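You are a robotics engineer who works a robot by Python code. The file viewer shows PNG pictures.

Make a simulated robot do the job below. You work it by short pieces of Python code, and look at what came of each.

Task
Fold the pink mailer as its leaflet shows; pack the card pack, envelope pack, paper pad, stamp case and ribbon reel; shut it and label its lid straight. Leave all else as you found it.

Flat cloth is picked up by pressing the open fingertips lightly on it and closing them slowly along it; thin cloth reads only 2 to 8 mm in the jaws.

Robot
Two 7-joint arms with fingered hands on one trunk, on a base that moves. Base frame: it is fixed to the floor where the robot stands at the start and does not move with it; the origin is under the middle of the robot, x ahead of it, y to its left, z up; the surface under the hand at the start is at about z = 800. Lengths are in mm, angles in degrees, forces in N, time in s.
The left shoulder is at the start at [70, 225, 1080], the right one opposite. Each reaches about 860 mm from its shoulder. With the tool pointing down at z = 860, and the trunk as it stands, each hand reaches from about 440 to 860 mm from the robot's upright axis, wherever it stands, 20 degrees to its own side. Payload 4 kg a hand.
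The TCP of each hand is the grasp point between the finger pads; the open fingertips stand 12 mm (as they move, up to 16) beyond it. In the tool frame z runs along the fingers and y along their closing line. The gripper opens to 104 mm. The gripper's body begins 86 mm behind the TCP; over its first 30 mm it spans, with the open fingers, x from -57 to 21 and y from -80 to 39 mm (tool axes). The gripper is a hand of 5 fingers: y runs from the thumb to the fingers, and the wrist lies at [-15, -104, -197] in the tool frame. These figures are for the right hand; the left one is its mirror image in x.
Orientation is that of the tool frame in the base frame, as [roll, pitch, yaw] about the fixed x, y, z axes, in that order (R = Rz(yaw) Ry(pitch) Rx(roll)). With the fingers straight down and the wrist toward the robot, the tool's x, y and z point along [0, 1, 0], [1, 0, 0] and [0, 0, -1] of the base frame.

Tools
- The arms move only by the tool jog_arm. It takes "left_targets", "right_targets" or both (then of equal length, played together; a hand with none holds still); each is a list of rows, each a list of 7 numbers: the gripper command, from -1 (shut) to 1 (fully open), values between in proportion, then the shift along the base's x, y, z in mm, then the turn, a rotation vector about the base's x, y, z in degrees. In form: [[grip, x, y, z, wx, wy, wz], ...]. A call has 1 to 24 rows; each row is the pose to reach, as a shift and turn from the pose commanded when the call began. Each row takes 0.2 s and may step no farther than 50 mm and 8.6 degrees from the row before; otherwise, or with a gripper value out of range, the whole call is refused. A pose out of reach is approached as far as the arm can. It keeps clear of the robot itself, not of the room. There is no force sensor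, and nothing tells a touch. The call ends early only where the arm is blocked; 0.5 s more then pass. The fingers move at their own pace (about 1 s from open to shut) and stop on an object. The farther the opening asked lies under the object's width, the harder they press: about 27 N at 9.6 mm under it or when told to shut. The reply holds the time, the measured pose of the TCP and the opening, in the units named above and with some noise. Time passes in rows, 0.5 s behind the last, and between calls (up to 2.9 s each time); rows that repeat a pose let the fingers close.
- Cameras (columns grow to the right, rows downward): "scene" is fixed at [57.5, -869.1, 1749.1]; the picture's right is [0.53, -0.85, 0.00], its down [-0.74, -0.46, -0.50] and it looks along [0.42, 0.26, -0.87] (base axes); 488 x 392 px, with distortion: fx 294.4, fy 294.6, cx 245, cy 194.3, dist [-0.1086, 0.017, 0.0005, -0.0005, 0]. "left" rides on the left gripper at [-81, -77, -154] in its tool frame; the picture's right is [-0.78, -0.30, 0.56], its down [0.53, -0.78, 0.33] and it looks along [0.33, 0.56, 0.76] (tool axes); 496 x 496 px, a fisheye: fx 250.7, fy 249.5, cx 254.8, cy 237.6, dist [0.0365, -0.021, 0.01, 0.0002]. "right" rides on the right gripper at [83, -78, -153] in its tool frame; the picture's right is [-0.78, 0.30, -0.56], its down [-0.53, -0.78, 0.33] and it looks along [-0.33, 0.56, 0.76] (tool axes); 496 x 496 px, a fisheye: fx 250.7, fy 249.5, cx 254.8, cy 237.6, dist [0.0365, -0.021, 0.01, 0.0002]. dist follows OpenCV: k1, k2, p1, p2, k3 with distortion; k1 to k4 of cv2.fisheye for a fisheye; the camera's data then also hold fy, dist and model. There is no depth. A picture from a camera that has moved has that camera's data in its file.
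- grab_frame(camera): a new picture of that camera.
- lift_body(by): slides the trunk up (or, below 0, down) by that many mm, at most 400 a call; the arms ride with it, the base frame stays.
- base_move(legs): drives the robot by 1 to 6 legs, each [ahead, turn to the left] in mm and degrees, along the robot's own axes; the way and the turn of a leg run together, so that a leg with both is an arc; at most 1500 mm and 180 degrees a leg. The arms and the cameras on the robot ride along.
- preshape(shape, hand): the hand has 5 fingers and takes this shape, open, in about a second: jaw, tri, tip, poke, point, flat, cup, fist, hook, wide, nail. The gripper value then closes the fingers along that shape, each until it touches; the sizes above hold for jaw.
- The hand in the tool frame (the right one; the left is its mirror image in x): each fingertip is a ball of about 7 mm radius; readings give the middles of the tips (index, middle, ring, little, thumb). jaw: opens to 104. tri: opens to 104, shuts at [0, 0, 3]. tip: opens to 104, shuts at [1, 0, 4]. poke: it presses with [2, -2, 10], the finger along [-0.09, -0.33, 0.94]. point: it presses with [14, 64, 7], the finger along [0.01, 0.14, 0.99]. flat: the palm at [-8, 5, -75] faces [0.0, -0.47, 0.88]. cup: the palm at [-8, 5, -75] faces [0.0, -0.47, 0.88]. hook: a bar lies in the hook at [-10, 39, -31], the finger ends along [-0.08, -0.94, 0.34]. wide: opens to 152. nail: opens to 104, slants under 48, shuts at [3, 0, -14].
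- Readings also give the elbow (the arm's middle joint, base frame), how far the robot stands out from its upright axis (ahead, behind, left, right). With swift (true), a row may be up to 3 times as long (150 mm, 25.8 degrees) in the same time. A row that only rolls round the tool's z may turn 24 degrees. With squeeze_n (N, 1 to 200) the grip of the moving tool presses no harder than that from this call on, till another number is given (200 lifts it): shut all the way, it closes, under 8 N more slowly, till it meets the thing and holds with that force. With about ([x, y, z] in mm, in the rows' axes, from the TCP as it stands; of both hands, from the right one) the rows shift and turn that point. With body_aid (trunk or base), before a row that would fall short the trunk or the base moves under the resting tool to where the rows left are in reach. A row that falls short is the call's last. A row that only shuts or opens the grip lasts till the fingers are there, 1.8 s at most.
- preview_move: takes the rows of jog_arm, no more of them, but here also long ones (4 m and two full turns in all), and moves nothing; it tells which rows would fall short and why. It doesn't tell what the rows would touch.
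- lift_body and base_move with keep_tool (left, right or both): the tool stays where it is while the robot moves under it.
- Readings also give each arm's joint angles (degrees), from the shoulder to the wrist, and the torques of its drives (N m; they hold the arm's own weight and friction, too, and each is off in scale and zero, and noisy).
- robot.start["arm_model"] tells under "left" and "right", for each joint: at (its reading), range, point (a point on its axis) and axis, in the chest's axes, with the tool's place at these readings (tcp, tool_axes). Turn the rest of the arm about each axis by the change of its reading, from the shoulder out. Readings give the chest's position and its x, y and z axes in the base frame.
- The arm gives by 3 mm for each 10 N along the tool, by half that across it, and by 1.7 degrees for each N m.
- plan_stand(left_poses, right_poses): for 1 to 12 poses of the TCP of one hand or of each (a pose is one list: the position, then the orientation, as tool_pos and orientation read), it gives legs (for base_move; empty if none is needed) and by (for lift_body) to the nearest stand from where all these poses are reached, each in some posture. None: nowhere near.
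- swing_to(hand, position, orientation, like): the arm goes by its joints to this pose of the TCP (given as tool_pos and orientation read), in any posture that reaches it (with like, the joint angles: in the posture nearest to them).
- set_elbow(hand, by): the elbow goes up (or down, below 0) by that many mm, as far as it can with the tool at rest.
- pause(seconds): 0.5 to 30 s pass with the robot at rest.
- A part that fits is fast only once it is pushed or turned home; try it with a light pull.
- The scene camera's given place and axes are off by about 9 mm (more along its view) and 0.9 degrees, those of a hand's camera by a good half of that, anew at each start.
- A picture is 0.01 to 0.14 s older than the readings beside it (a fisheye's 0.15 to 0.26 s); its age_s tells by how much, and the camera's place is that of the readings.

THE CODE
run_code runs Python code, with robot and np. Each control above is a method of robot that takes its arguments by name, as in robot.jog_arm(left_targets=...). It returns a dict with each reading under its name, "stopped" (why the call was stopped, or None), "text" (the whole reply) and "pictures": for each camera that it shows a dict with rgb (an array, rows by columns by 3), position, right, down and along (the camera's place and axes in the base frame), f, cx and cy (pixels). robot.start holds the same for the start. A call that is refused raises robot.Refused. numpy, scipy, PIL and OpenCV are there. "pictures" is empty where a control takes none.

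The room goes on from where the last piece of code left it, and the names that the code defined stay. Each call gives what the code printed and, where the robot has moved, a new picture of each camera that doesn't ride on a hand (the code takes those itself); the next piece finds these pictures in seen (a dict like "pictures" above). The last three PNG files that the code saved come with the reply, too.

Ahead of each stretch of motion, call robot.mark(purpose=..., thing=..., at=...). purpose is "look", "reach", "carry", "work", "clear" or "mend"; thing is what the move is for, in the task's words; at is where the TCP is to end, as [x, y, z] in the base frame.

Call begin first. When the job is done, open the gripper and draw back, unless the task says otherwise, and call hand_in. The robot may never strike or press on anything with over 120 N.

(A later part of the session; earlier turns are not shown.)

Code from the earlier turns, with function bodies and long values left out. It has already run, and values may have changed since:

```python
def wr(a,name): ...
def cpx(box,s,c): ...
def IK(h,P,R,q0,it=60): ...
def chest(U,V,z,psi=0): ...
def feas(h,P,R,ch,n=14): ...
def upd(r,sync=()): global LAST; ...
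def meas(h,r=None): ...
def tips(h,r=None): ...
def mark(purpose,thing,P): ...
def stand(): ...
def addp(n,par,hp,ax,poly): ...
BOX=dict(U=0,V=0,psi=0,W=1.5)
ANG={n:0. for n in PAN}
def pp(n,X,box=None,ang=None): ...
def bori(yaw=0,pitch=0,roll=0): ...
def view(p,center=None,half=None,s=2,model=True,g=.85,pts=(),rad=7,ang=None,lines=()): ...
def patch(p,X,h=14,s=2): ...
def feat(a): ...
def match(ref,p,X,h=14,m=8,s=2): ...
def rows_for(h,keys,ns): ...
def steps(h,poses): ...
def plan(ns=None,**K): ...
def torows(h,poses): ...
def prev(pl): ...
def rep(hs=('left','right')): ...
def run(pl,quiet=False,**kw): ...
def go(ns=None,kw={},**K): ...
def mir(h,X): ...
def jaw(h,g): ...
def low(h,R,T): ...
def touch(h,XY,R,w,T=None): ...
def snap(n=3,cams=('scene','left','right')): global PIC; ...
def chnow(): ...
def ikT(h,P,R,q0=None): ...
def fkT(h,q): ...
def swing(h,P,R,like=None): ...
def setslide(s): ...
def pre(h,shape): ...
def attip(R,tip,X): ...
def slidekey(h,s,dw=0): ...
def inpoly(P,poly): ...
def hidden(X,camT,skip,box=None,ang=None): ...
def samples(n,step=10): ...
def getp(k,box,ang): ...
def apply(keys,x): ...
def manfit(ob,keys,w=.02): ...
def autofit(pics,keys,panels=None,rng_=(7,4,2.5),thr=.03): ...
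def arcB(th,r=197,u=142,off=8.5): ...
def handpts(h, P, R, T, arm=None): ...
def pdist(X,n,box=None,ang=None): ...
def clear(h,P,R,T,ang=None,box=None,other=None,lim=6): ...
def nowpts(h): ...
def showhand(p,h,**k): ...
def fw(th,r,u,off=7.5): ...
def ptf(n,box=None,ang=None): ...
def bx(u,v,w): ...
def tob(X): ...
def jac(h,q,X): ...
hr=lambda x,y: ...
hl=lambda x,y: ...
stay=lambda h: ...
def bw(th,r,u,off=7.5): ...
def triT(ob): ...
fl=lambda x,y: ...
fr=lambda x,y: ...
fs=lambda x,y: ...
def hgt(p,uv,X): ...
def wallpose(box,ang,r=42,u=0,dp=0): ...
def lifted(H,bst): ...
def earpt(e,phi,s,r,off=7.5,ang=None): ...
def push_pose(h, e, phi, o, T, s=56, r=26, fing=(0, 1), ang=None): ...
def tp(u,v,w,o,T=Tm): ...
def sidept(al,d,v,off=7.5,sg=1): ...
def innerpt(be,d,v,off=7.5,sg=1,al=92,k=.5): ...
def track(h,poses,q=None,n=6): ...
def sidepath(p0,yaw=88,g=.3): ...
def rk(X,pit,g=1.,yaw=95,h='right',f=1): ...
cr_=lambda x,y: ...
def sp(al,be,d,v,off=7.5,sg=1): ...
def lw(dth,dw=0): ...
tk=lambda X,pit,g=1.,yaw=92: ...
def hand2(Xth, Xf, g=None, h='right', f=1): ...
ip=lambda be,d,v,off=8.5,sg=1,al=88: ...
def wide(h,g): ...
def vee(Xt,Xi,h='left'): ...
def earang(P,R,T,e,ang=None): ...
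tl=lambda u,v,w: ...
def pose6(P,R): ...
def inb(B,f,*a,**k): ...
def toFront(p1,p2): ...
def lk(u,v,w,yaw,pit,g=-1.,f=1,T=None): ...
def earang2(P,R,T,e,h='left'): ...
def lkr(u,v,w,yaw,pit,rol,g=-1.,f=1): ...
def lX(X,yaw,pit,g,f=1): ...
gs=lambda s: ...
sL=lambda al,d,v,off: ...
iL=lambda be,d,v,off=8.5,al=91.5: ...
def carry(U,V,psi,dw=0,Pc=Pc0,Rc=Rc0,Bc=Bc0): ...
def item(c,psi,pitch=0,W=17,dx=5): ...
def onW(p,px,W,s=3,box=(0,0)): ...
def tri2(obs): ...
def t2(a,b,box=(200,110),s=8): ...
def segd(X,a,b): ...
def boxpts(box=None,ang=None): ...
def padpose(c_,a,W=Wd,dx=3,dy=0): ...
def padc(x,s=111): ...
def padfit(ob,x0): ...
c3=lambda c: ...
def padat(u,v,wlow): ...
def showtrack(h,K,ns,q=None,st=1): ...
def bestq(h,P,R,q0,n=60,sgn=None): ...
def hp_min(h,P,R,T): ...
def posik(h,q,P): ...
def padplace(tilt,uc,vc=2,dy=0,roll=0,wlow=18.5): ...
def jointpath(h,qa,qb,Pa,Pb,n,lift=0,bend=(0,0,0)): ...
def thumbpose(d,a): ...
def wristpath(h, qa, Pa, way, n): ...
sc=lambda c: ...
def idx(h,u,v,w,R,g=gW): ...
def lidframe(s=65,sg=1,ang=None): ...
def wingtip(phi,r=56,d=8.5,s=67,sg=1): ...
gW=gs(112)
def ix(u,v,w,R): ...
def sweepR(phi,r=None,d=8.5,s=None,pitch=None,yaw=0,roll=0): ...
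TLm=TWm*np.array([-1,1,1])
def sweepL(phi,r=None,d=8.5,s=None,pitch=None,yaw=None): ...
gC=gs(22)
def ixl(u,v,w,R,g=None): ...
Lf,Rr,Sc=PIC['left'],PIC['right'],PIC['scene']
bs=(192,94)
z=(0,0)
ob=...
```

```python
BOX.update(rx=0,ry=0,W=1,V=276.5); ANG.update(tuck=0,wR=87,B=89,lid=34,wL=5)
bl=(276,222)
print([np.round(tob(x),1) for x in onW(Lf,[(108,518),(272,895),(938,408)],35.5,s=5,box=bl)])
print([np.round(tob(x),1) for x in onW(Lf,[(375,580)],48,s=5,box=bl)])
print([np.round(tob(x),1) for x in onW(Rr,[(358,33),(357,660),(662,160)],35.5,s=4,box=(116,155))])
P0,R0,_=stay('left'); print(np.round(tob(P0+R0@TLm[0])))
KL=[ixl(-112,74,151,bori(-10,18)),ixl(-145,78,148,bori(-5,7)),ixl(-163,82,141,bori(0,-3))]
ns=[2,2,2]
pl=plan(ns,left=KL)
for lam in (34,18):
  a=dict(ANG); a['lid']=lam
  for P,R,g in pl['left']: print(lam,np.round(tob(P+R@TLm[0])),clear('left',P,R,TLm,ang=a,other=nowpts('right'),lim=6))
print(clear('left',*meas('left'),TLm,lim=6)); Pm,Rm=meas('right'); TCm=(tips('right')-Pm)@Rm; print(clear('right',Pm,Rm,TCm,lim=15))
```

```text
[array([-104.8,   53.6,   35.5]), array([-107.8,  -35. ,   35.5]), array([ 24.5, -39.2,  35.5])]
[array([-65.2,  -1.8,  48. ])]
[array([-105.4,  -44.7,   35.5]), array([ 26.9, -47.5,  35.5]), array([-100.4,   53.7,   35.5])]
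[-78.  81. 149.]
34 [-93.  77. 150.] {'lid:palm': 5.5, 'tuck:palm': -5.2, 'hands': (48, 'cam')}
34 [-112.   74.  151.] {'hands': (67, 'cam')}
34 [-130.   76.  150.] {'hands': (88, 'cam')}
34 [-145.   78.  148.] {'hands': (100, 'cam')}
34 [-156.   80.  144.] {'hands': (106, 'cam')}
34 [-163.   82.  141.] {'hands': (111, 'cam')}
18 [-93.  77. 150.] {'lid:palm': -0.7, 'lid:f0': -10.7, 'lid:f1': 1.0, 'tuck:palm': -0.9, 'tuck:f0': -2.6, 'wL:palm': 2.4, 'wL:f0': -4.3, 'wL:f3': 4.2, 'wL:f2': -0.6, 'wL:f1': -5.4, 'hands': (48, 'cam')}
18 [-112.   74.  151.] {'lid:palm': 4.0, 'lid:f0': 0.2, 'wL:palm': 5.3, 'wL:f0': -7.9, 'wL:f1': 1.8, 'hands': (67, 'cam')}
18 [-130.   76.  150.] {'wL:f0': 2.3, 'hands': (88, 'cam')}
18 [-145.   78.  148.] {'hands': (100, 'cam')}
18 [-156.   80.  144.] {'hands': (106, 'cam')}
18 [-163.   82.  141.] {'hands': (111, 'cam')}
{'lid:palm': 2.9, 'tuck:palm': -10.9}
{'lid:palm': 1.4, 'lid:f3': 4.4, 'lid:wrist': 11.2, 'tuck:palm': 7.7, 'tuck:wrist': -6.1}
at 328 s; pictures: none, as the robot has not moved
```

```python
KL=[ixl(-114,80,151,bori(-10,18)),ixl(-146,88,148,bori(-5,6)),ixl(-163,93,141,bori(0,-5))]
pl=plan(ns,left=KL)
print(prev(pl)['text'][:30])
mark('mend','left wing of the pink mailer',KL[-1][0])
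r=run(pl)
snap()
Lf,Rr,Sc=PIC['left'],PIC['right'],PIC['scene']
ANG.update(lid=18,wL=0)
wr(view(Lf,s=2,g=0.75),'l.png');wr(view(Rr,s=2,g=0.75),'r.png');wr(view(Sc,center=bx(-30,30,120),half=70,s=7),'s.png')
```

```text
6 rows: every row is in reach
left fingertips at the last pose, as now bent (base frame): [[706.0, -490.0, 940.0], [711.0, -473.0, 940.0], [715.0, -458.0, 944.0], [715.0, -443.0, 961.0], [598.0, -460.0, 951.0]]
every row is in reach
left fin
left P [287.  303.5 149. ] err [ 2.1 -2.2 -0.1] [-0.3 -0.   0. ] gap 96.7 q [  37.   19.  -44.  112.   17. -102.   49.] tq [11.9, -0.98, 3.59, 6.84, -0.77, 0.55, -0.3] elb [ 53.  58. 206.]
right P [453.4 259.2  50.2] err [-3.7  4.  11.7] [0.6 0.9 0.2] gap 5.8 q [  88.   38. -128.  111.   30.  -25.   48.] tq [6.25, -0.9, -1.55, -0.06, 0.4, -0.66, -0.21] elb [790. 139. 427.]
left box (0, 0, 496, 496) s 2
right box (0, 0, 496, 496) s 2
scene box (196, 86, 336, 226) s 7
at 330 s; pictures: scene, l.png, r.png, s.png
```

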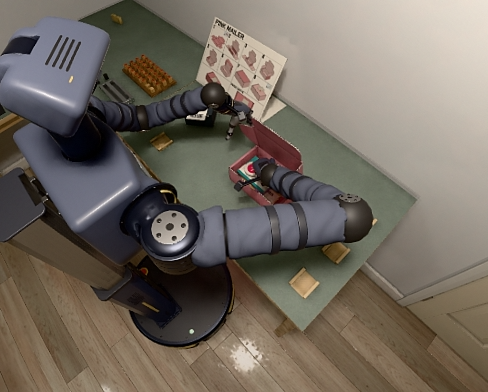

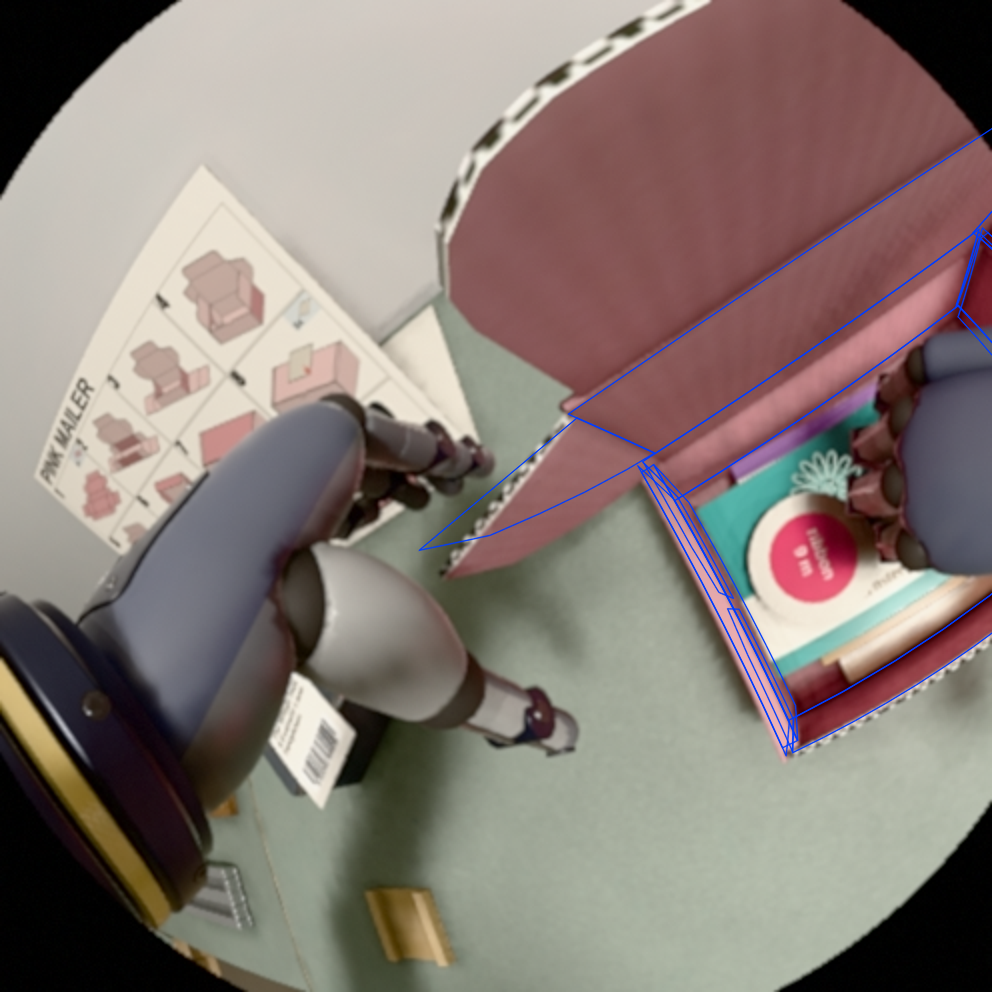

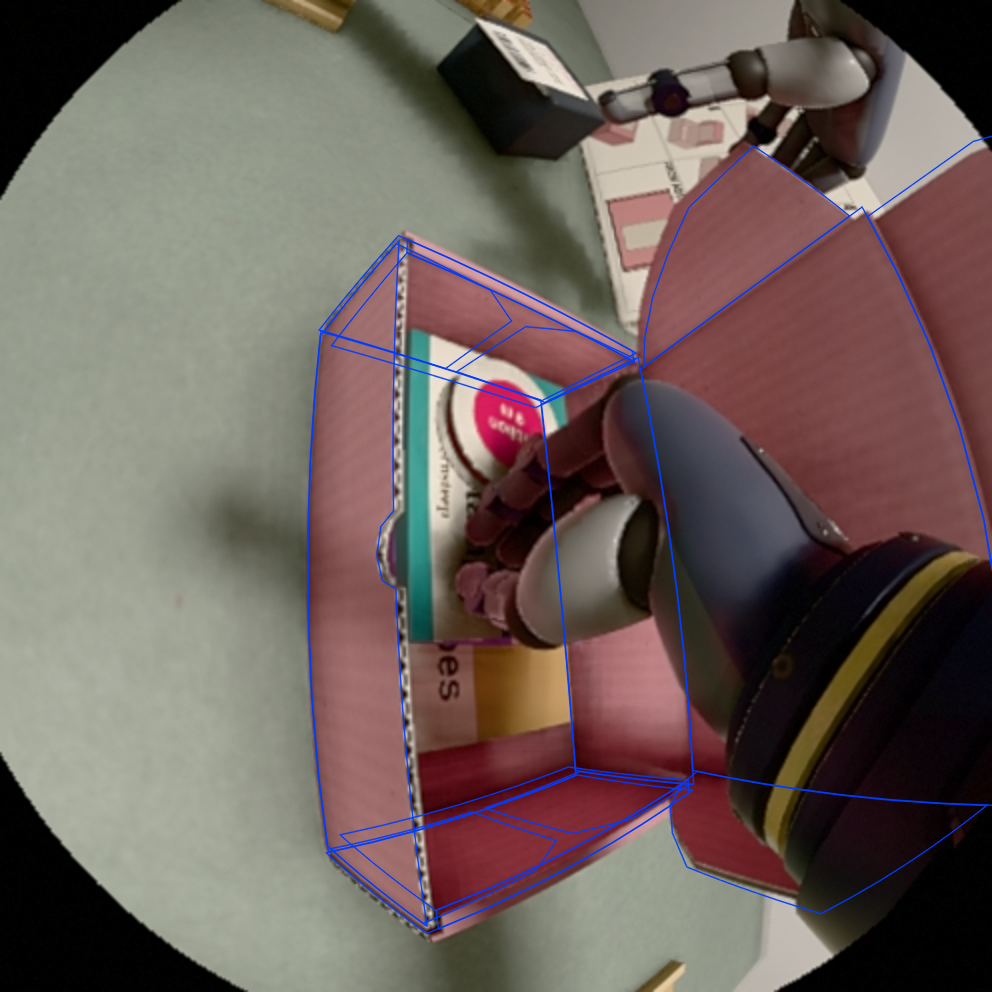

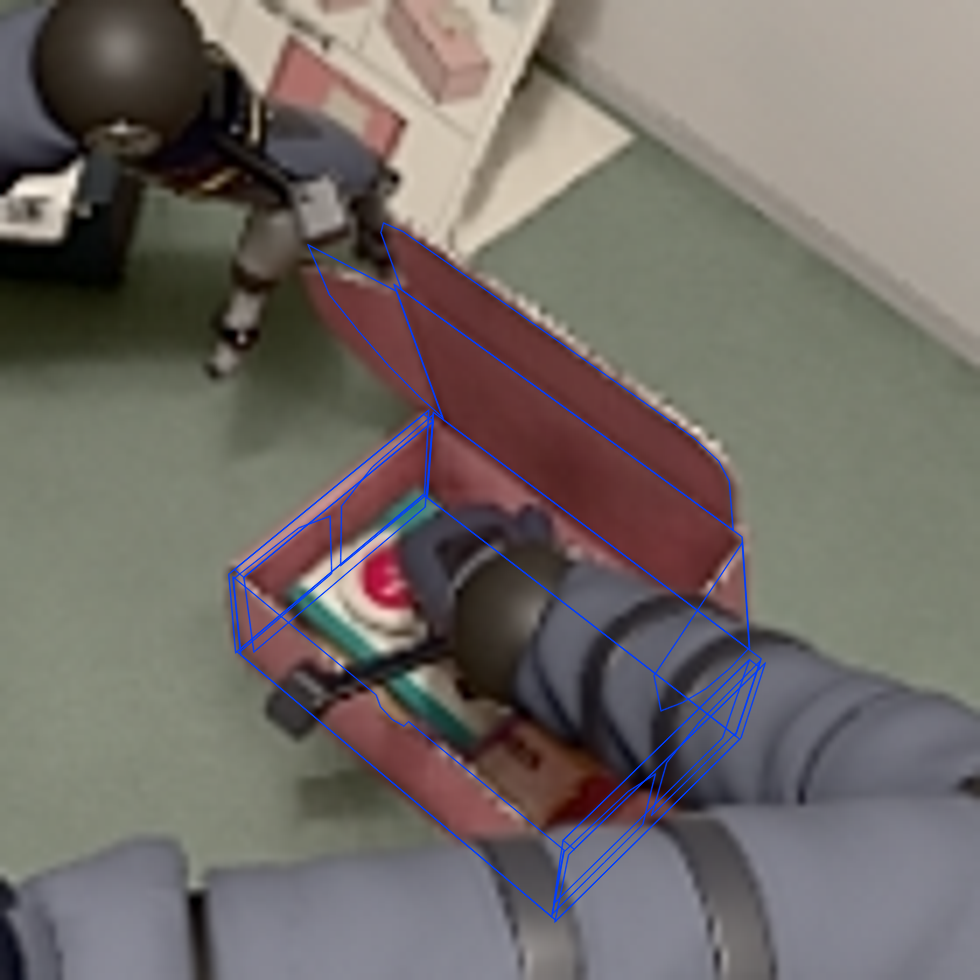

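```python
bs=(196,86)
ob=[(Lf,'F',[-112.5,-149,0],cpx(z,2,(793,755))),(Rr,'F',[-112.5,-149,0],cpx(z,2,(404,238))),(Rr,'F',[112.5,-149,0],cpx(z,2,(433,930))),
    (Rr,'F',[-112.5,-74,0],cpx(z,2,(322,330))),(Rr,'F',[112.5,-74,0],cpx(z,2,(328,852))),(Rr,'F',[0,-138,0],cpx(z,2,(383,552))),
    (Rr,'wR',[171.5,214,0],cpx(z,2,(694,863))),
    (Rr,'tuck',[-100,293.5,0],cpx(z,2,(874,219))),(Lf,'tuck',[-100,293.5,0],cpx(z,2,(577,391))),
    (Rr,'lid',[-105,152,0],cpx(z,2,(641,364))),
    (Lf,'wL',[-171.5,264,0],cpx(z,2,(443,577))),(Rr,'wL',[-171.5,264,0],cpx(z,2,(751,144))),(Rr,'wL',[-171.5,214,0],cpx(z,2,(685,203))),
    (Sc,'wL',[-171.5,264,0],cpx(bs,7,(302,265)))]
manfit(ob,['U','V','psi','B','lid','wR','wL'])
Pm,Rm=meas('right'); TCm=(tips('right')-Pm)@Rm
print(np.round([tob(t) for t in tips('right')],1))
piv=tips('right')[[0,1]].mean(0); pivT=TCm[[0,1]].mean(0)
du=bx(1,0,0)-bx(0,0,0); dv=bx(0,1,0)-bx(0,0,0)
for y in (45,62):
  for p in (-10,0):
    for ro in (0,10,20):
        R=bori(y,p,ro); P=piv+22*du-R@pivT
        out=None
        for lam in range(0,40,2):
            a=dict(ANG); a['B']=90; a['lid']=lam; a['wR']=90
            c=clear('right',P,R,TCm,ang=a,lim=1)
            if c: out=(lam,c); break
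        print(y,p,ro,out,np.round((R@TCm.T)[2]+P[2],0))
```

```text
{'U': 456.3, 'V': 277.4, 'psi': 2.8, 'B': 90.0, 'lid': 15.7, 'wR': 88.4, 'wL': 9.5} [-0.4 -2.4 -1.7  1.9 -1.6 -2.2 -0.3  3.3  0.7 -3.1 -1.9  1.9 -0.5  0.  -1.4  0.3  1.9 -1.8  1.1  1.3 -4.6 -1.9 -4.2 -2.7 -4.7 -0.8 -0.7 -1.1]
[[-15.6 -17.   44.4]
 [ -7.4  -2.9  48.4]
 [ -0.1  10.7  53.9]
 [  4.5  23.5  68.5]
 [  5.6 -23.6  46.5]]
45 -10 0 (24, {'tuck:wrist': -3.2}) [46. 47. 50. 62. 51.]
45 -10 10 (0, {'wR:wrist': 0.8}) [47. 46. 46. 55. 52.]
45 -10 20 (0, {'wR:palm': -4.2, 'wR:wrist': -26.0}) [48. 44. 42. 48. 52.]
45 0 0 (32, {'lid:palm': -0.6, 'tuck:wrist': -2.9}) [46. 47. 51. 63. 47.]
45 0 10 (4, {'wR:palm': 0.3, 'wR:wrist': -2.1}) [47. 46. 46. 56. 48.]
45 0 20 (0, {'wR:palm': -16.0, 'wR:wrist': -14.2}) [48. 44. 42. 48. 49.]
62 -10 0 (18, {'tuck:wrist': -0.7}) [46. 47. 50. 62. 51.]
62 -10 10 (0, {'wR:wrist': -7.3}) [47. 46. 46. 55. 52.]
62 -10 20 (0, {'wR:wrist': -27.6}) [48. 44. 42. 48. 52.]
62 0 0 (4, {'wR:wrist': 0.1}) [46. 47. 51. 63. 47.]
62 0 10 (0, {'wR:palm': -1.6, 'wR:wrist': -20.9}) [47. 46. 46. 56. 48.]
62 0 20 (0, {'wR:palm': -11.4, 'wR:wrist': -37.8}) [48. 44. 42. 48. 49.]
at 330 s; pictures: none, as the robot has not moved
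```

```python
ANG.update(wL=14,lid=16.5,B=90,wR=89)
for sh in (0,8):
 for y in (50,62):
  for p in (-12,-6,0):
    for ro in (0,6,12):
        R=bori(y,p,ro); P=piv+sh*du-R@pivT
        out=None
        for lam in range(0,40,1):
            a=dict(ANG); a['B']=90; a['lid']=lam; a['wR']=90
            c=clear('right',P,R,TCm,ang=a,lim=0.5)
            if c: out=(lam,clear('right',P,R,TCm,ang=a,lim=10)); break
        print(sh,y,p,ro,out)
```

```text
0 50 -12 0 (21, {'lid:palm': 1.9, 'lid:f3': 4.9, 'lid:wrist': 9.0, 'tuck:wrist': -2.9})
0 50 -12 6 (17, {'lid:palm': 1.8, 'lid:f3': 4.8, 'lid:wrist': 6.7, 'tuck:wrist': -2.5})
0 50 -12 12 (13, {'lid:palm': 1.5, 'lid:f3': 4.5, 'lid:wrist': 5.5, 'tuck:wrist': -1.7})
0 50 -6 0 (25, {'lid:palm': 1.7, 'lid:f3': 4.7, 'tuck:wrist': -1.5})
0 50 -6 6 (21, {'lid:palm': 2.1, 'lid:f3': 5.1, 'lid:wrist': 8.3, 'tuck:wrist': -0.8})
0 50 -6 12 (17, {'lid:palm': 2.3, 'lid:f3': 5.3, 'lid:wrist': 7.1, 'tuck:wrist': 0.3, 'wR:wrist': 4.1})
0 50 0 0 (29, {'lid:palm': 1.3, 'lid:f3': 4.3, 'tuck:wrist': 0.3})
0 50 0 6 (26, {'lid:palm': 1.3, 'lid:f3': 4.3, 'lid:wrist': 7.5, 'tuck:wrist': -2.1, 'wR:wrist': 9.4})
0 50 0 12 (1, {'wR:wrist': -0.2})
0 62 -12 0 (17, {'lid:palm': 5.5, 'lid:f3': 8.5, 'lid:wrist': 9.3, 'tuck:wrist': -1.2})
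0 62 -12 6 (12, {'lid:palm': 4.6, 'lid:f3': 7.6, 'lid:wrist': 8.0, 'tuck:wrist': -0.1})
0 62 -12 12 (7, {'lid:palm': 3.1, 'lid:f3': 6.1, 'lid:wrist': 6.4, 'tuck:wrist': 0.3})
0 62 -6 0 (21, {'lid:palm': 4.4, 'lid:f3': 7.4, 'lid:wrist': 8.0, 'tuck:wrist': -3.2})
0 62 -6 6 (16, {'lid:palm': 4.1, 'lid:f3': 7.1, 'lid:wrist': 6.6, 'tuck:wrist': -1.9})
0 62 -6 12 (0, {'wR:wrist': -2.7})
0 62 0 0 (24, {'lid:palm': 4.2, 'lid:f3': 7.2, 'lid:wrist': 9.2, 'tuck:wrist': -0.6})
0 62 0 6 (1, {'wR:wrist': 0.4})
0 62 0 12 (0, {'wR:wrist': -14.9})
8 50 -12 0 (21, {'lid:palm': 1.9, 'lid:f3': 4.9, 'lid:wrist': 9.0, 'tuck:wrist': -2.9})
8 50 -12 6 (17, {'lid:palm': 1.8, 'lid:f3': 4.8, 'lid:wrist': 6.7, 'tuck:wrist': -2.5})
8 50 -12 12 (13, {'lid:palm': 1.5, 'lid:f3': 4.5, 'lid:wrist': 5.5, 'tuck:wrist': -1.7, 'wR:wrist': 7.7})
8 50 -6 0 (25, {'lid:palm': 1.7, 'lid:f3': 4.7, 'tuck:wrist': -1.5})
8 50 -6 6 (21, {'lid:palm': 2.1, 'lid:f3': 5.1, 'lid:wrist': 8.3, 'tuck:wrist': -0.8})
8 50 -6 12 (0, {'wR:wrist': -1.4})
8 50 0 0 (30, {'lid:palm': 0.2, 'lid:f3': 3.2, 'tuck:wrist': -3.1})
8 50 0 6 (26, {'lid:palm': 1.3, 'lid:f3': 4.3, 'lid:wrist': 7.5, 'tuck:wrist': -1.1, 'wR:wrist': 3.8})
8 50 0 12 (0, {'wR:palm': 9.0, 'wR:wrist': -2.8})
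8 62 -12 0 (17, {'lid:palm': 5.5, 'lid:f3': 8.5, 'lid:wrist': 9.3, 'tuck:wrist': -1.2})
8 62 -12 6 (12, {'lid:palm': 4.6, 'lid:f3': 7.6, 'lid:wrist': 8.0, 'tuck:wrist': -0.1})
8 62 -12 12 (7, {'lid:palm': 3.1, 'lid:f3': 6.1, 'lid:wrist': 6.4, 'tuck:wrist': 0.3, 'wR:wrist': 5.9})
8 62 -6 0 (21, {'lid:palm': 4.4, 'lid:f3': 7.4, 'lid:wrist': 8.0, 'tuck:wrist': -3.2})
8 62 -6 6 (16, {'lid:palm': 4.1, 'lid:f3': 7.1, 'lid:wrist': 6.6, 'tuck:wrist': -1.9, 'wR:wrist': 5.1})
8 62 -6 12 (0, {'wR:wrist': -9.1})
8 62 0 0 (24, {'lid:palm': 4.2, 'lid:f3': 7.2, 'lid:wrist': 9.2, 'tuck:wrist': 0.0, 'wR:wrist': 5.8})
8 62 0 6 (0, {'wR:wrist': -3.4})
8 62 0 12 (0, {'wR:wrist': -19.7})
at 330 s; pictures: none, as the robot has not moved
```

```python
def wingtip2(phi,lam,r,s,d=8.5,sg=-1,B=90):
    a=dict(ANG); a['lid']=lam; a['B']=B
    C,e,n,ax=lidframe(s,sg,ang=a); c,s_=np.cos(np.radians(phi)),np.sin(np.radians(phi))
    return C+r*(c*e+s_*n)-d*(-s_*e+c*n)
def swL(phi,lam,r,s,pitch,yaw=0,roll=0,B=90):
    R=bori(yaw,pitch,roll); return wingtip2(phi,lam,r,s,B=B)-R@TLm[0],R,gW
Pc,Rc,_=stay('right'); errR=Pm-Pc; print(np.round(errR,1))
RB=bori(62,-6,6); PB=piv-RB@pivT-errR*0.85
print(np.round(tob(PB)),np.round(tob(Pc)))
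Hp=handpts('right',piv-RB@pivT,RB,TCm)
S=[(10,17,57,64,-4),(24,18,57,64,-3),(38,18,57,65,0),(54,18,56,66,4),(70,18,55,68,9),(86,17,54,70,14)]
for phi,lam,r_,s,p in S:
    P,R,g=swL(phi,lam,r_,s,p)
    out=[]
    for dl in (0,6):
        a=dict(ANG); a['lid']=lam+dl; a['wL']=phi
        out.append(clear('left',P,R,TLm,ang=a,other=Hp,lim=12))
    print(phi,np.round(tob(P+R@TLm[0])),out[0],{k:v for k,v in out[1].items() if k[:2]!='wL' and k!='hands'})
print(np.round(tob(tips('left')[0])))
```

```text
[-3.7  4.  11.7]
[ -1. -20.  42.] [ -0. -22.  38.]
10 [-163.   54.  137.] {'wL:f0': 0.8, 'wL:f1': 5.6, 'hands': (91, 'cam')} {}
24 [-161.   40.  132.] {'wL:f0': 0.8, 'wL:f1': 8.6, 'hands': (82, 'cam')} {}
38 [-155.   27.  129.] {'wL:f0': 0.8, 'wL:f1': 11.4, 'hands': (71, 'cam')} {}
54 [-145.   15.  126.] {'wL:f0': -2.1, 'hands': (58, 'cam')} {}
70 [-132.    7.  126.] {'wL:f0': -3.6, 'hands': (49, 'cam')} {}
86 [-117.    3.  127.] {'wL:f0': -4.3, 'hands': (44, 'cam')} {}
[-162.   89.  140.]
at 330 s; pictures: none, as the robot has not moved
```

```python
KL=[ixl(-163,62,138,bori(0,-5))]+[swL(*t) for t in S]
KR=[(PB,RB,gC)]*len(KL)
ns=[3]+[1]*len(S)
pl=plan(ns,left=KL,right=KR)
print(prev(pl)['text'][:30])
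mark('work','left wing of the pink mailer',KL[-1][0])
r=run(pl)
snap()
Lf,Rr,Sc=PIC['left'],PIC['right'],PIC['scene']
ANG.update(lid=17,wL=86)
wr(view(Lf,s=2,g=0.75),'l.png');wr(view(Rr,s=2,g=0.75),'r.png');wr(view(Sc,center=bx(-30,30,120),half=70,s=7),'s.png')
print(np.round([tob(t) for t in tips('right')],1))
```

```text
9 rows: every row is in reach
left fingertips at the last pose, as now bent (base frame): [[609.0, -516.0, 926.0], [613.0, -499.0, 926.0], [617.0, -484.0, 930.0], [611.0, -467.0, 945.0], [503.0, -487.0, 900.0]]
right fingertips at the last pose, as now bent (base frame): [[566.0, -612.0, 838.0], [578.0, -624.0, 837.0], [592.0, -634.0, 839.0], [607.0, -643.0, 849.0], [557.0, -633.0, 841.0]]
every row is in reach
left fin
left P [337.2 217.5 115.2] err [ 2.  -1.3 -1.7] [ 0.2  0.  -0. ] gap 96.7 q [ 24.  21. -65. 127. -17. -98.  64.] tq [6.57, -2.46, 2.08, 7.61, -0.78, 0.84, -0.39] elb [ 53. -10. 168.]
right P [454.4 260.5  48.8] err [-2.2  3.3  6.5] [0.6 0.5 0.1] gap 6.8 q [  99.   27. -141.  100.   99.  -11.   -1.] tq [9.88, -0.17, 1.32, -0.59, -0.12, -0.62, -0.22] elb [735. 168. 482.]
left box (0, 0, 496, 496) s 2
right box (0, 0, 496, 496) s 2
scene box (196, 86, 336, 226) s 7
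[[-15.7 -16.8  43. ]
 [ -6.5  -2.6  43.2]
 [  0.7  12.   44.8]
 [  5.4  28.1  55.5]
 [  6.6 -23.1  46.5]]
at 332 s; pictures: scene, l.png, r.png, s.png
```

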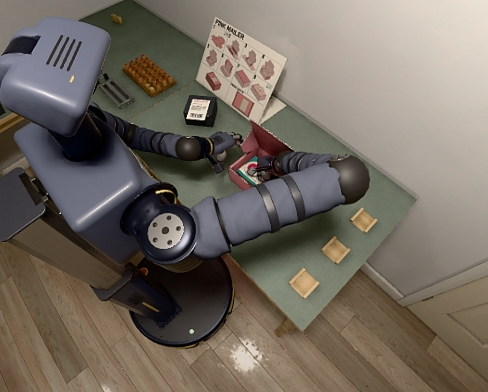

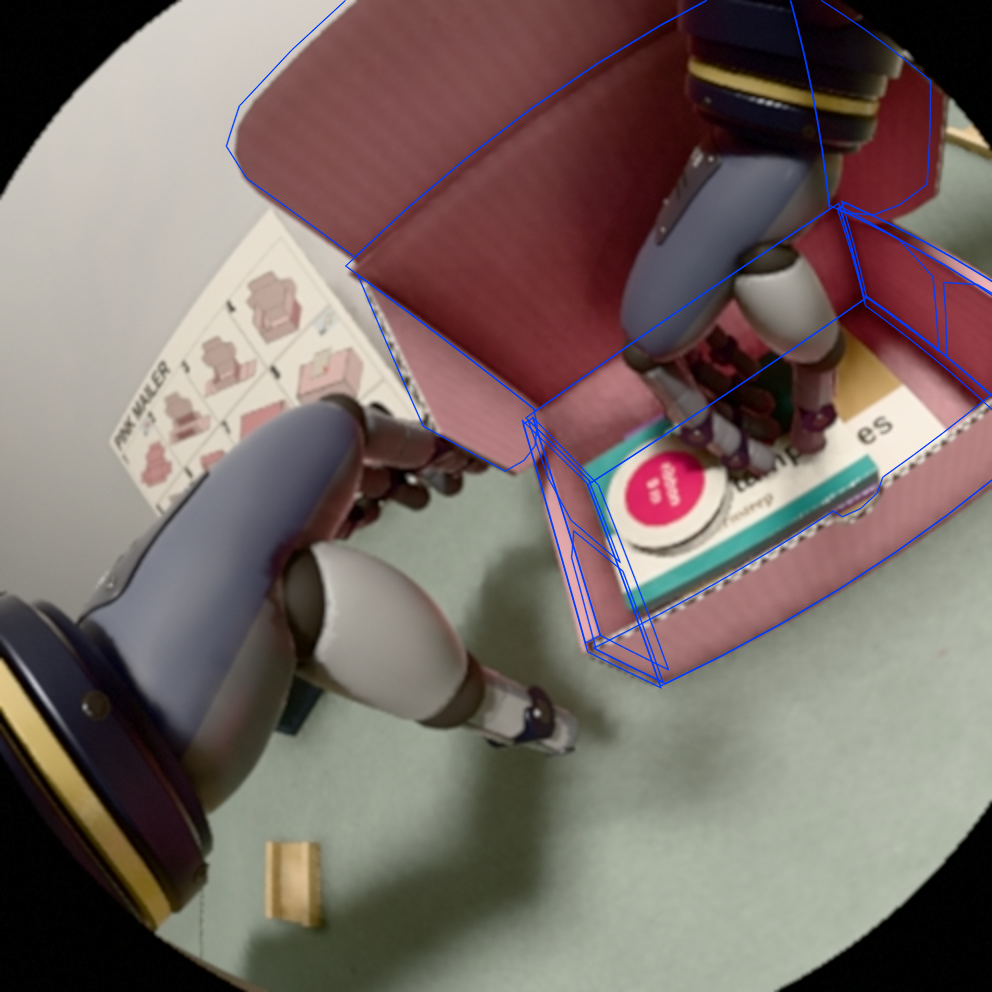

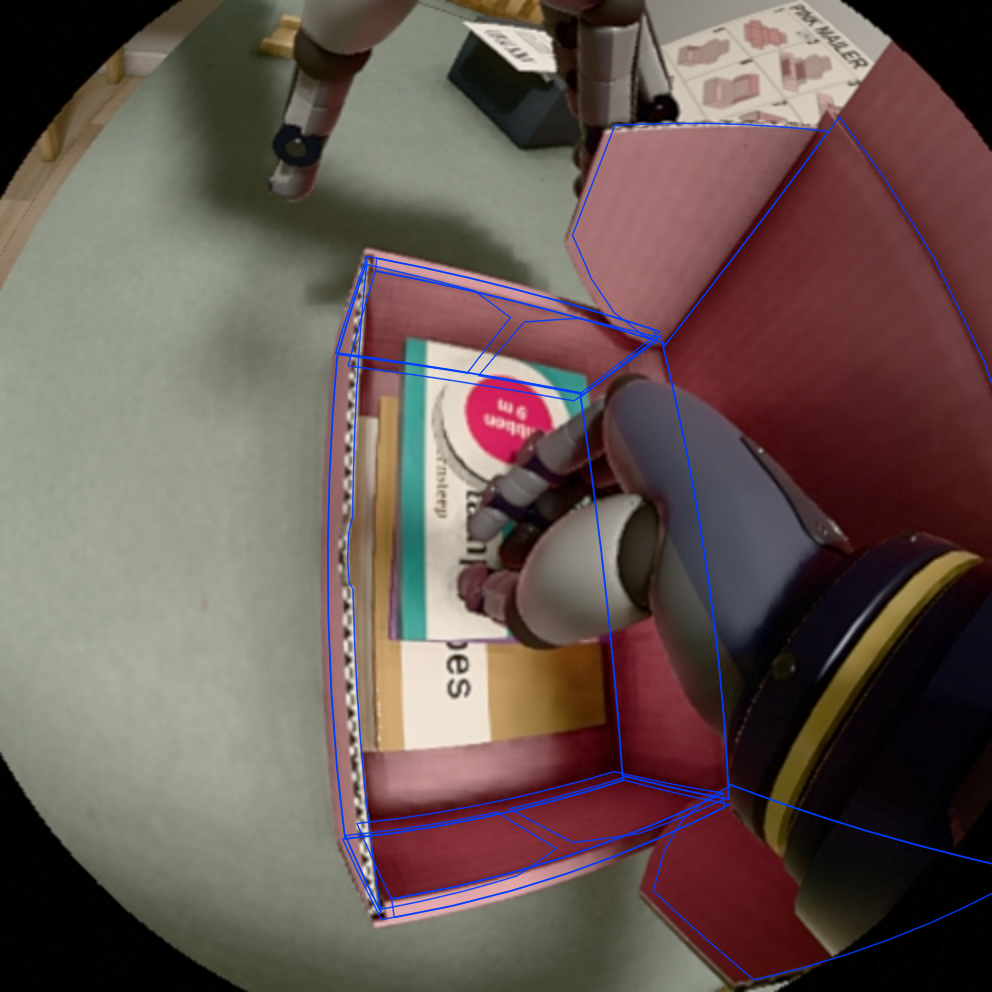

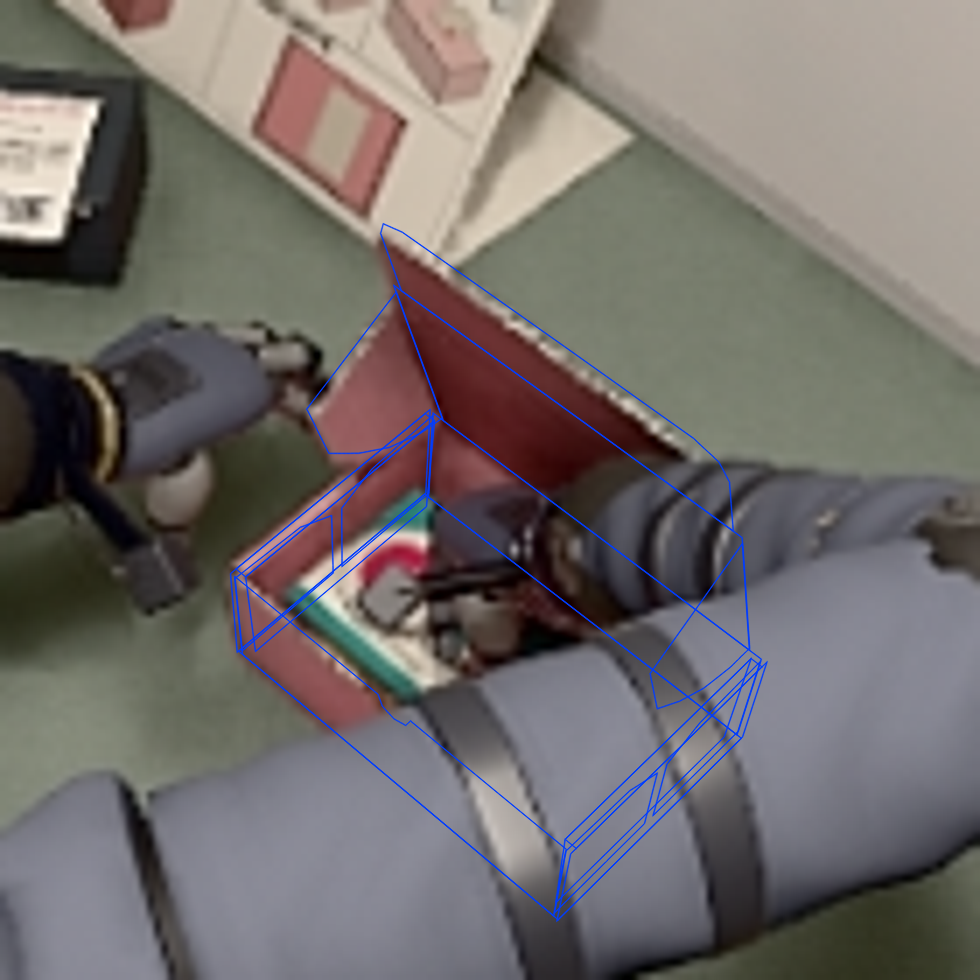

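```python
ANG.update(lid=19,wL=87)
Pm,Rm=meas('right'); TCm2=(tips('right')-Pm)@Rm; piv=tips('right')[[0,1]].mean(0)
S2=[(102,15,53,71,18,-2),(118,11,53,72,21,-5),(134,7,52,73,23,-8),(149,4,52,73,24,-10),(160,2,51,73,25,-10),(168,0,51,73,25,-9)]
for (y,p,ro,sh) in [(64,0,-8,22),(64,0,-10,24),(70,0,-12,24),(70,4,-12,24)]:
    R=bori(y,p,ro); P=piv+sh*du+np.array([0,0,2.])-R@pivT; Hp=handpts('right',P,R,TCm)
    print((y,p,ro,sh),np.round(tob(P)),clear('right',P,R,TCm,lim=15),[clear('left',*swL(*t)[:2],TLm,other=Hp,lim=-50)['hands'] for t in S2[2:]])
for t in S2:
    P,R,g=swL(*t); out=[]
    for dl in (0,5):
        a=dict(ANG); a['lid']=t[1]+dl; a['wL']=t[0]
        out.append(clear('left',P,R,TLm,ang=a,lim=12))
    print(t[0],np.round(tob(P+R@TLm[0])),out[0],{k:v for k,v in out[1].items() if k[:2]!='wL' and k!='hands'})
R=bori(66,0,-10); P=piv+24*du-R@pivT-np.array([-2.5,3.3,6.])
showtrack('right',[(P,R,gC)],[6])
```

```text
(64, 0, -8, 22) [ 19. -17.  49.] {'wR:wrist': 9.9} [(41, 'cam'), (37, 'cam'), (31, 'cam'), (24, 'cam')]
(64, 0, -10, 24) [ 21. -18.  49.] {'wR:wrist': 12.4} [(41, 'cam'), (38, 'cam'), (32, 'cam'), (26, 'cam')]
(70, 0, -12, 24) [ 22. -17.  49.] {'wR:wrist': 9.5} [(56, 'cam'), (52, 'cam'), (46, 'cam'), (41, 'cam')]
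(70, 4, -12, 24) [ 22. -17.  48.] {'wR:palm': 11.8, 'wR:wrist': 3.7} [(65, 'f0'), (61, 'f0'), (58, 'cam'), (53, 'cam')]
102 [-102.    4.  131.] {'wL:f0': -2.4} {}
118 [-88.  10. 137.] {'wL:f0': 0.7} {}
134 [-75.  22. 143.] {'wL:f0': 0.7, 'wL:f1': 11.5} {}
149 [-65.  35. 146.] {'wL:f0': 0.8, 'wL:f1': 6.9} {}
160 [-60.  46. 148.] {'wL:f2': 7.2, 'wL:f0': 0.7, 'wL:f1': 3.7} {'lid:f2': 5.7, 'lid:f3': 11.3, 'lid:f0': 11.2, 'lid:f1': 8.3}
168 [-57.  55. 149.] {'lid:f2': 6.6, 'lid:f0': 11.2, 'lid:f1': 8.4, 'wL:f2': 3.2, 'wL:f0': 0.8, 'wL:f1': 1.6} {'lid:f2': -0.1, 'lid:f3': 5.7, 'lid:f0': 4.7, 'lid:f1': 2.0}
0 [460. 257.  42.] [ 101.   25. -146.  102.   84.   -6.   15.] 0.1 [726. 171. 491.]
1 [464. 257.  42.] [  96.   32. -138.  104.   67.  -13.   23.] 0.0 [758. 158. 466.]
2 [469. 258.  42.] [  92.   36. -133.  106.   56.  -17.   26.] 0.0 [780. 146. 447.]
3 [474. 258.  41.] [  89.   40. -129.  108.   48.  -20.   28.] 0.3 [796. 135. 433.]
4 [478. 258.  41.] [  86.   42. -126.  110.   42.  -22.   29.] 0.2 [806. 126. 422.]
5 [481. 258.  41.] [  85.   43. -125.  110.   38.  -23.   29.] 0.1 [812. 120. 416.]
at 332 s; pictures: none, as the robot has not moved
```

```python
R1=bori(67,0,-10); R2=bori(68,0,-12)
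off=np.array([-2.5,3.3,5.5])
K=[(piv+4*du-R1@pivT-off,R1,gC),(piv+25*du-R2@pivT-off,R2,gC)]
pl=plan([4,4],right=K)
print(prev(pl)['text'][:30])
mark('mend','stamp case',K[-1][0])
r=run(pl)
snap()
Lf,Rr,Sc=PIC['left'],PIC['right'],PIC['scene']
wr(view(Lf,s=2,g=0.75),'l.png');wr(view(Rr,s=2,g=0.75),'r.png');wr(view(Sc,center=bx(-30,30,120),half=70,s=7),'s.png')
print(np.round([tob(t) for t in tips('right')],1))
```

```text
8 rows: every row is in reach
right fingertips at the last pose, as now bent (base frame): [[561.0, -637.0, 836.0], [574.0, -648.0, 841.0], [587.0, -655.0, 848.0], [599.0, -661.0, 863.0], [553.0, -659.0, 839.0]]
every row is in reach
right fi
left P [336.8 217.8 115.3] err [ 1.6 -1.  -1.6] [ 0.2 -0.1 -0.1] gap 96.7 q [ 24.  21. -65. 127. -17. -98.  64.] tq [7.01, -1.91, 2.36, 6.95, -0.83, 0.81, -0.38] elb [ 53. -10. 168.]
right P [476.6 261.   48.7] err [-5.4  2.8  7.4] [0.3 0.6 0. ] gap 7.7 q [  85.   43. -124.  111.   36.  -23.   29.] tq [8.35, 1.94, 0.69, 0.16, 0.17, -1.07, -0.12] elb [814. 122. 417.]
left box (0, 0, 496, 496) s 2
right box (0, 0, 496, 496) s 2
scene box (196, 86, 336, 226) s 7
[[ 10.1 -20.2  44.5]
 [ 13.5  -3.   46.7]
 [ 19.4  11.3  54.2]
 [ 22.   23.6  69.7]
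 [ 29.5 -21.6  45.1]]
at 335 s; pictures: scene, l.png, r.png, s.png
```

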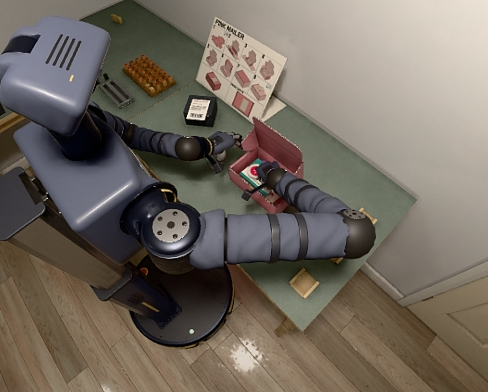

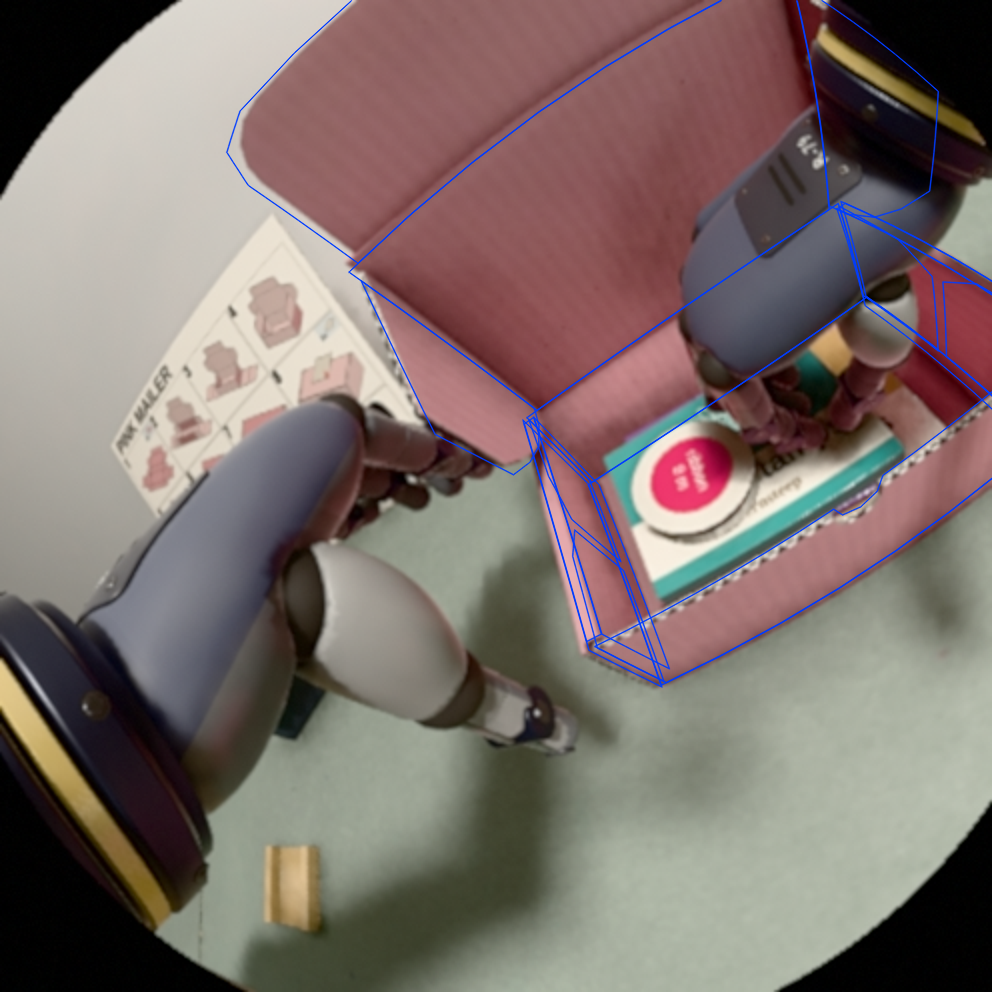

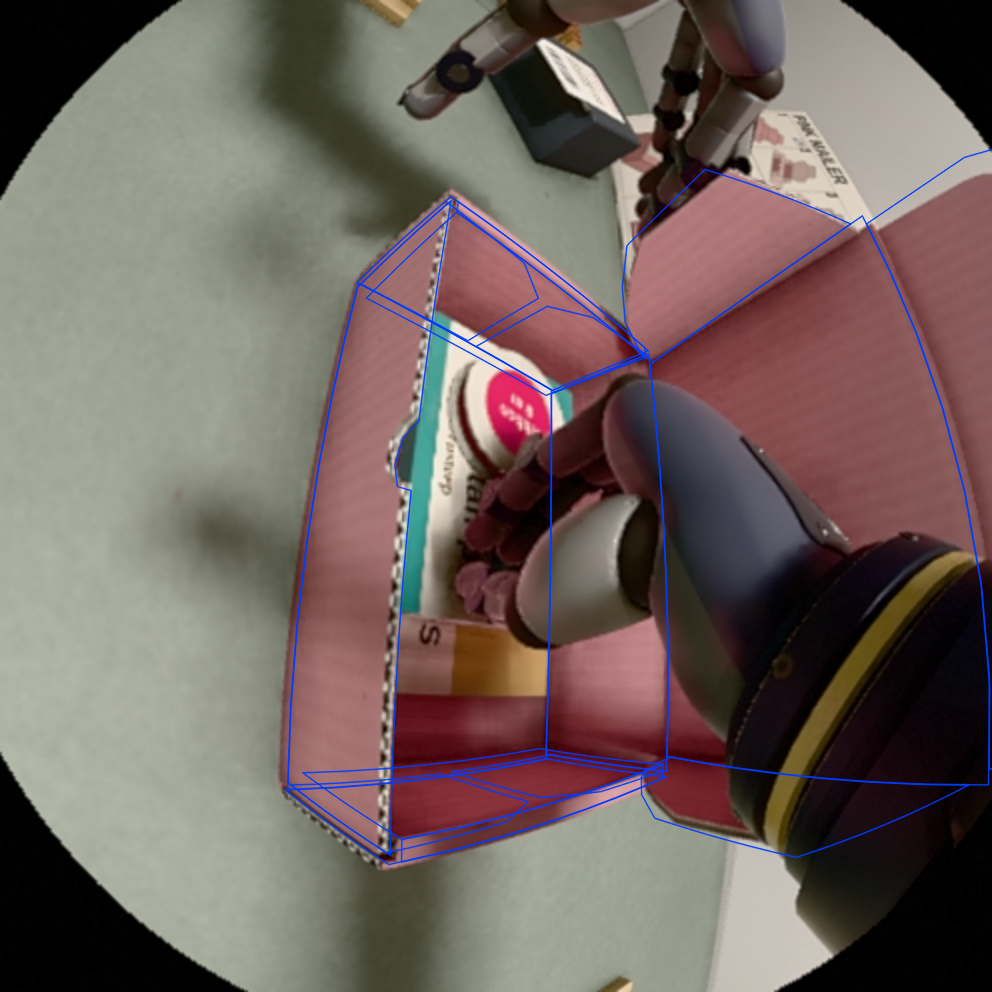

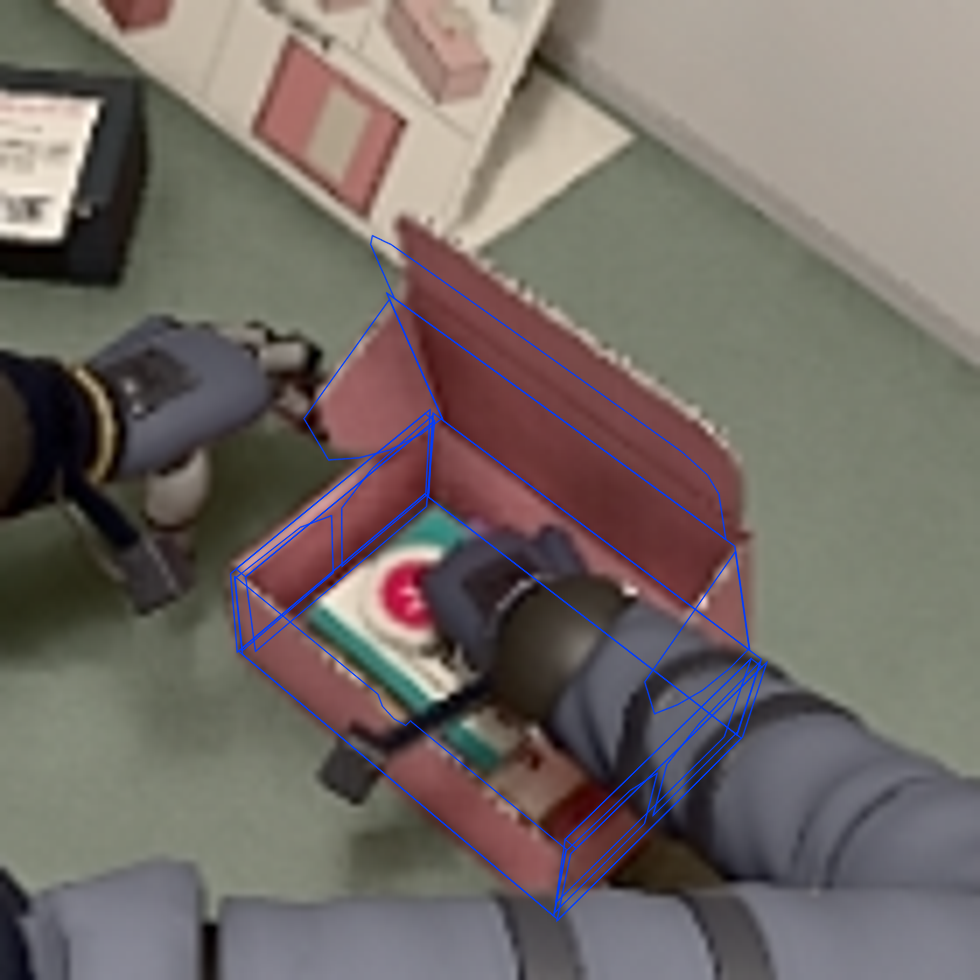

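```python
ob=[(Rr,'tuck',[-100,293.5,0],cpx(z,2,(874,231))),(Lf,'tuck',[-100,293.5,0],cpx(z,2,(357,252))),
    (Rr,'wL',[-171.5,264,0],cpx(z,2,(731,173))),(Rr,'wL',[-171.5,214,0],cpx(z,2,(641,241))),(Lf,'wL',[-171.5,214,0],cpx(z,2,(511,463))),
    (Sc,'lid',[105,293.5,0],cpx(bs,7,(748,535))),(Sc,'wL',[-171.5,264,0],cpx(bs,7,(320,398)))]
manfit(ob,['lid','wL'])
C,e,n,ax=lidframe(0,-1); 
for t in tips('left')[:2]: X=t-C; print(np.round([X@e,X@n,X@ax],1))
print([np.round(tob(x),1) for x in onW(Lf,[(603,456),(657,586),(897,437)],35.5,s=2,box=z)])
S2=[(97,13,52,73,17,-2),(114,10,52,73,20,-5),(131,7,52,73,22,-8),(147,4,52,73,24,-10),(159,1,51,73,25,-10),(167,-1,51,73,25,-9)]
Hp=nowpts('right')
for t in S2:
    P,R,g=swL(*t); a=dict(ANG); a['lid']=t[1]; a['wL']=t[0]
    print(t[0],np.round(tob(P+R@TLm[0])),clear('left',P,R,TLm,ang=a,other=Hp,lim=6))
```

```text
{'lid': 15.4, 'wL': 88.2} [ 0.8  1.7 -0.9 -0.3 -2.3  0.6 -0.4  2.2 -2.  -0.7 -0.  -0.7 -0.9  1. ]
[12.1 58.7 66.4]
[28.  57.1 66.6]
[array([-89.8,  53.3,  35.5]), array([-90.5, -41. ,  35.5]), array([ 41.5, -42.8,  35.5])]
97 [-107.    6.  135.] {'wL:f0': -2.7, 'hands': (66, 'cam')}
114 [-92.  11. 139.] {'wL:f0': 0.8, 'hands': (59, 'cam')}
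131 [-77.  21. 143.] {'wL:f0': 0.8, 'hands': (54, 'cam')}
147 [-66.  34. 146.] {'wL:f0': 0.8, 'hands': (49, 'cam')}
159 [-60.  47. 149.] {'wL:f0': 0.8, 'wL:f1': 4.0, 'hands': (43, 'cam')}
167 [-57.  56. 149.] {'wL:f2': 3.8, 'wL:f0': 0.8, 'wL:f1': 1.8, 'hands': (37, 'cam')}
at 335 s; pictures: none, as the robot has not moved
```

```python
KL=[swL(*t) for t in S2]
pl=plan([1]*len(KL),left=KL)
print(prev(pl)['text'][:30])
mark('work','left wing of the pink mailer',KL[-1][0])
r=run(pl)
snap()
Lf,Rr,Sc=PIC['left'],PIC['right'],PIC['scene']
ANG.update(lid=0,wL=165)
wr(view(Lf,s=2,g=0.75),'l.png');wr(view(Rr,center=bx(-70,60,140),half=70,s=7,g=0.75),'r.png');wr(view(Sc,center=bx(-30,30,120),half=70,s=7),'s.png')
```

```text
6 rows: every row is in reach
left fingertips at the last pose, as now bent (base frame): [[647.0, -585.0, 946.0], [655.0, -570.0, 948.0], [660.0, -555.0, 952.0], [656.0, -537.0, 966.0], [555.0, -543.0, 901.0]]
every row is in reach
left fin
left P [384.2 278.6 129. ] err [-0.1 -0.3  0.5] [ 0.   0.2 -0.2] gap 96.7 q [ 30.  18. -68. 117. -20. -82.  64.] tq [8.17, -2.05, 3.24, 7.57, -1.28, 0.86, -0.25] elb [ 62.  22. 174.]
right P [476.4 260.9  48.7] err [-5.6  2.7  7.4] [0.3 0.8 0.2] gap 7.1 q [  85.   44. -124.  111.   36.  -23.   29.] tq [8.57, 1.12, 0.16, -0.08, 0.13, -0.85, -0.22] elb [815. 123. 419.]
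left box (0, 0, 496, 496) s 2
right box (306, 113, 446, 253) s 7
scene box (196, 86, 336, 226) s 7
at 337 s; pictures: scene, l.png, r.png, s.png
```

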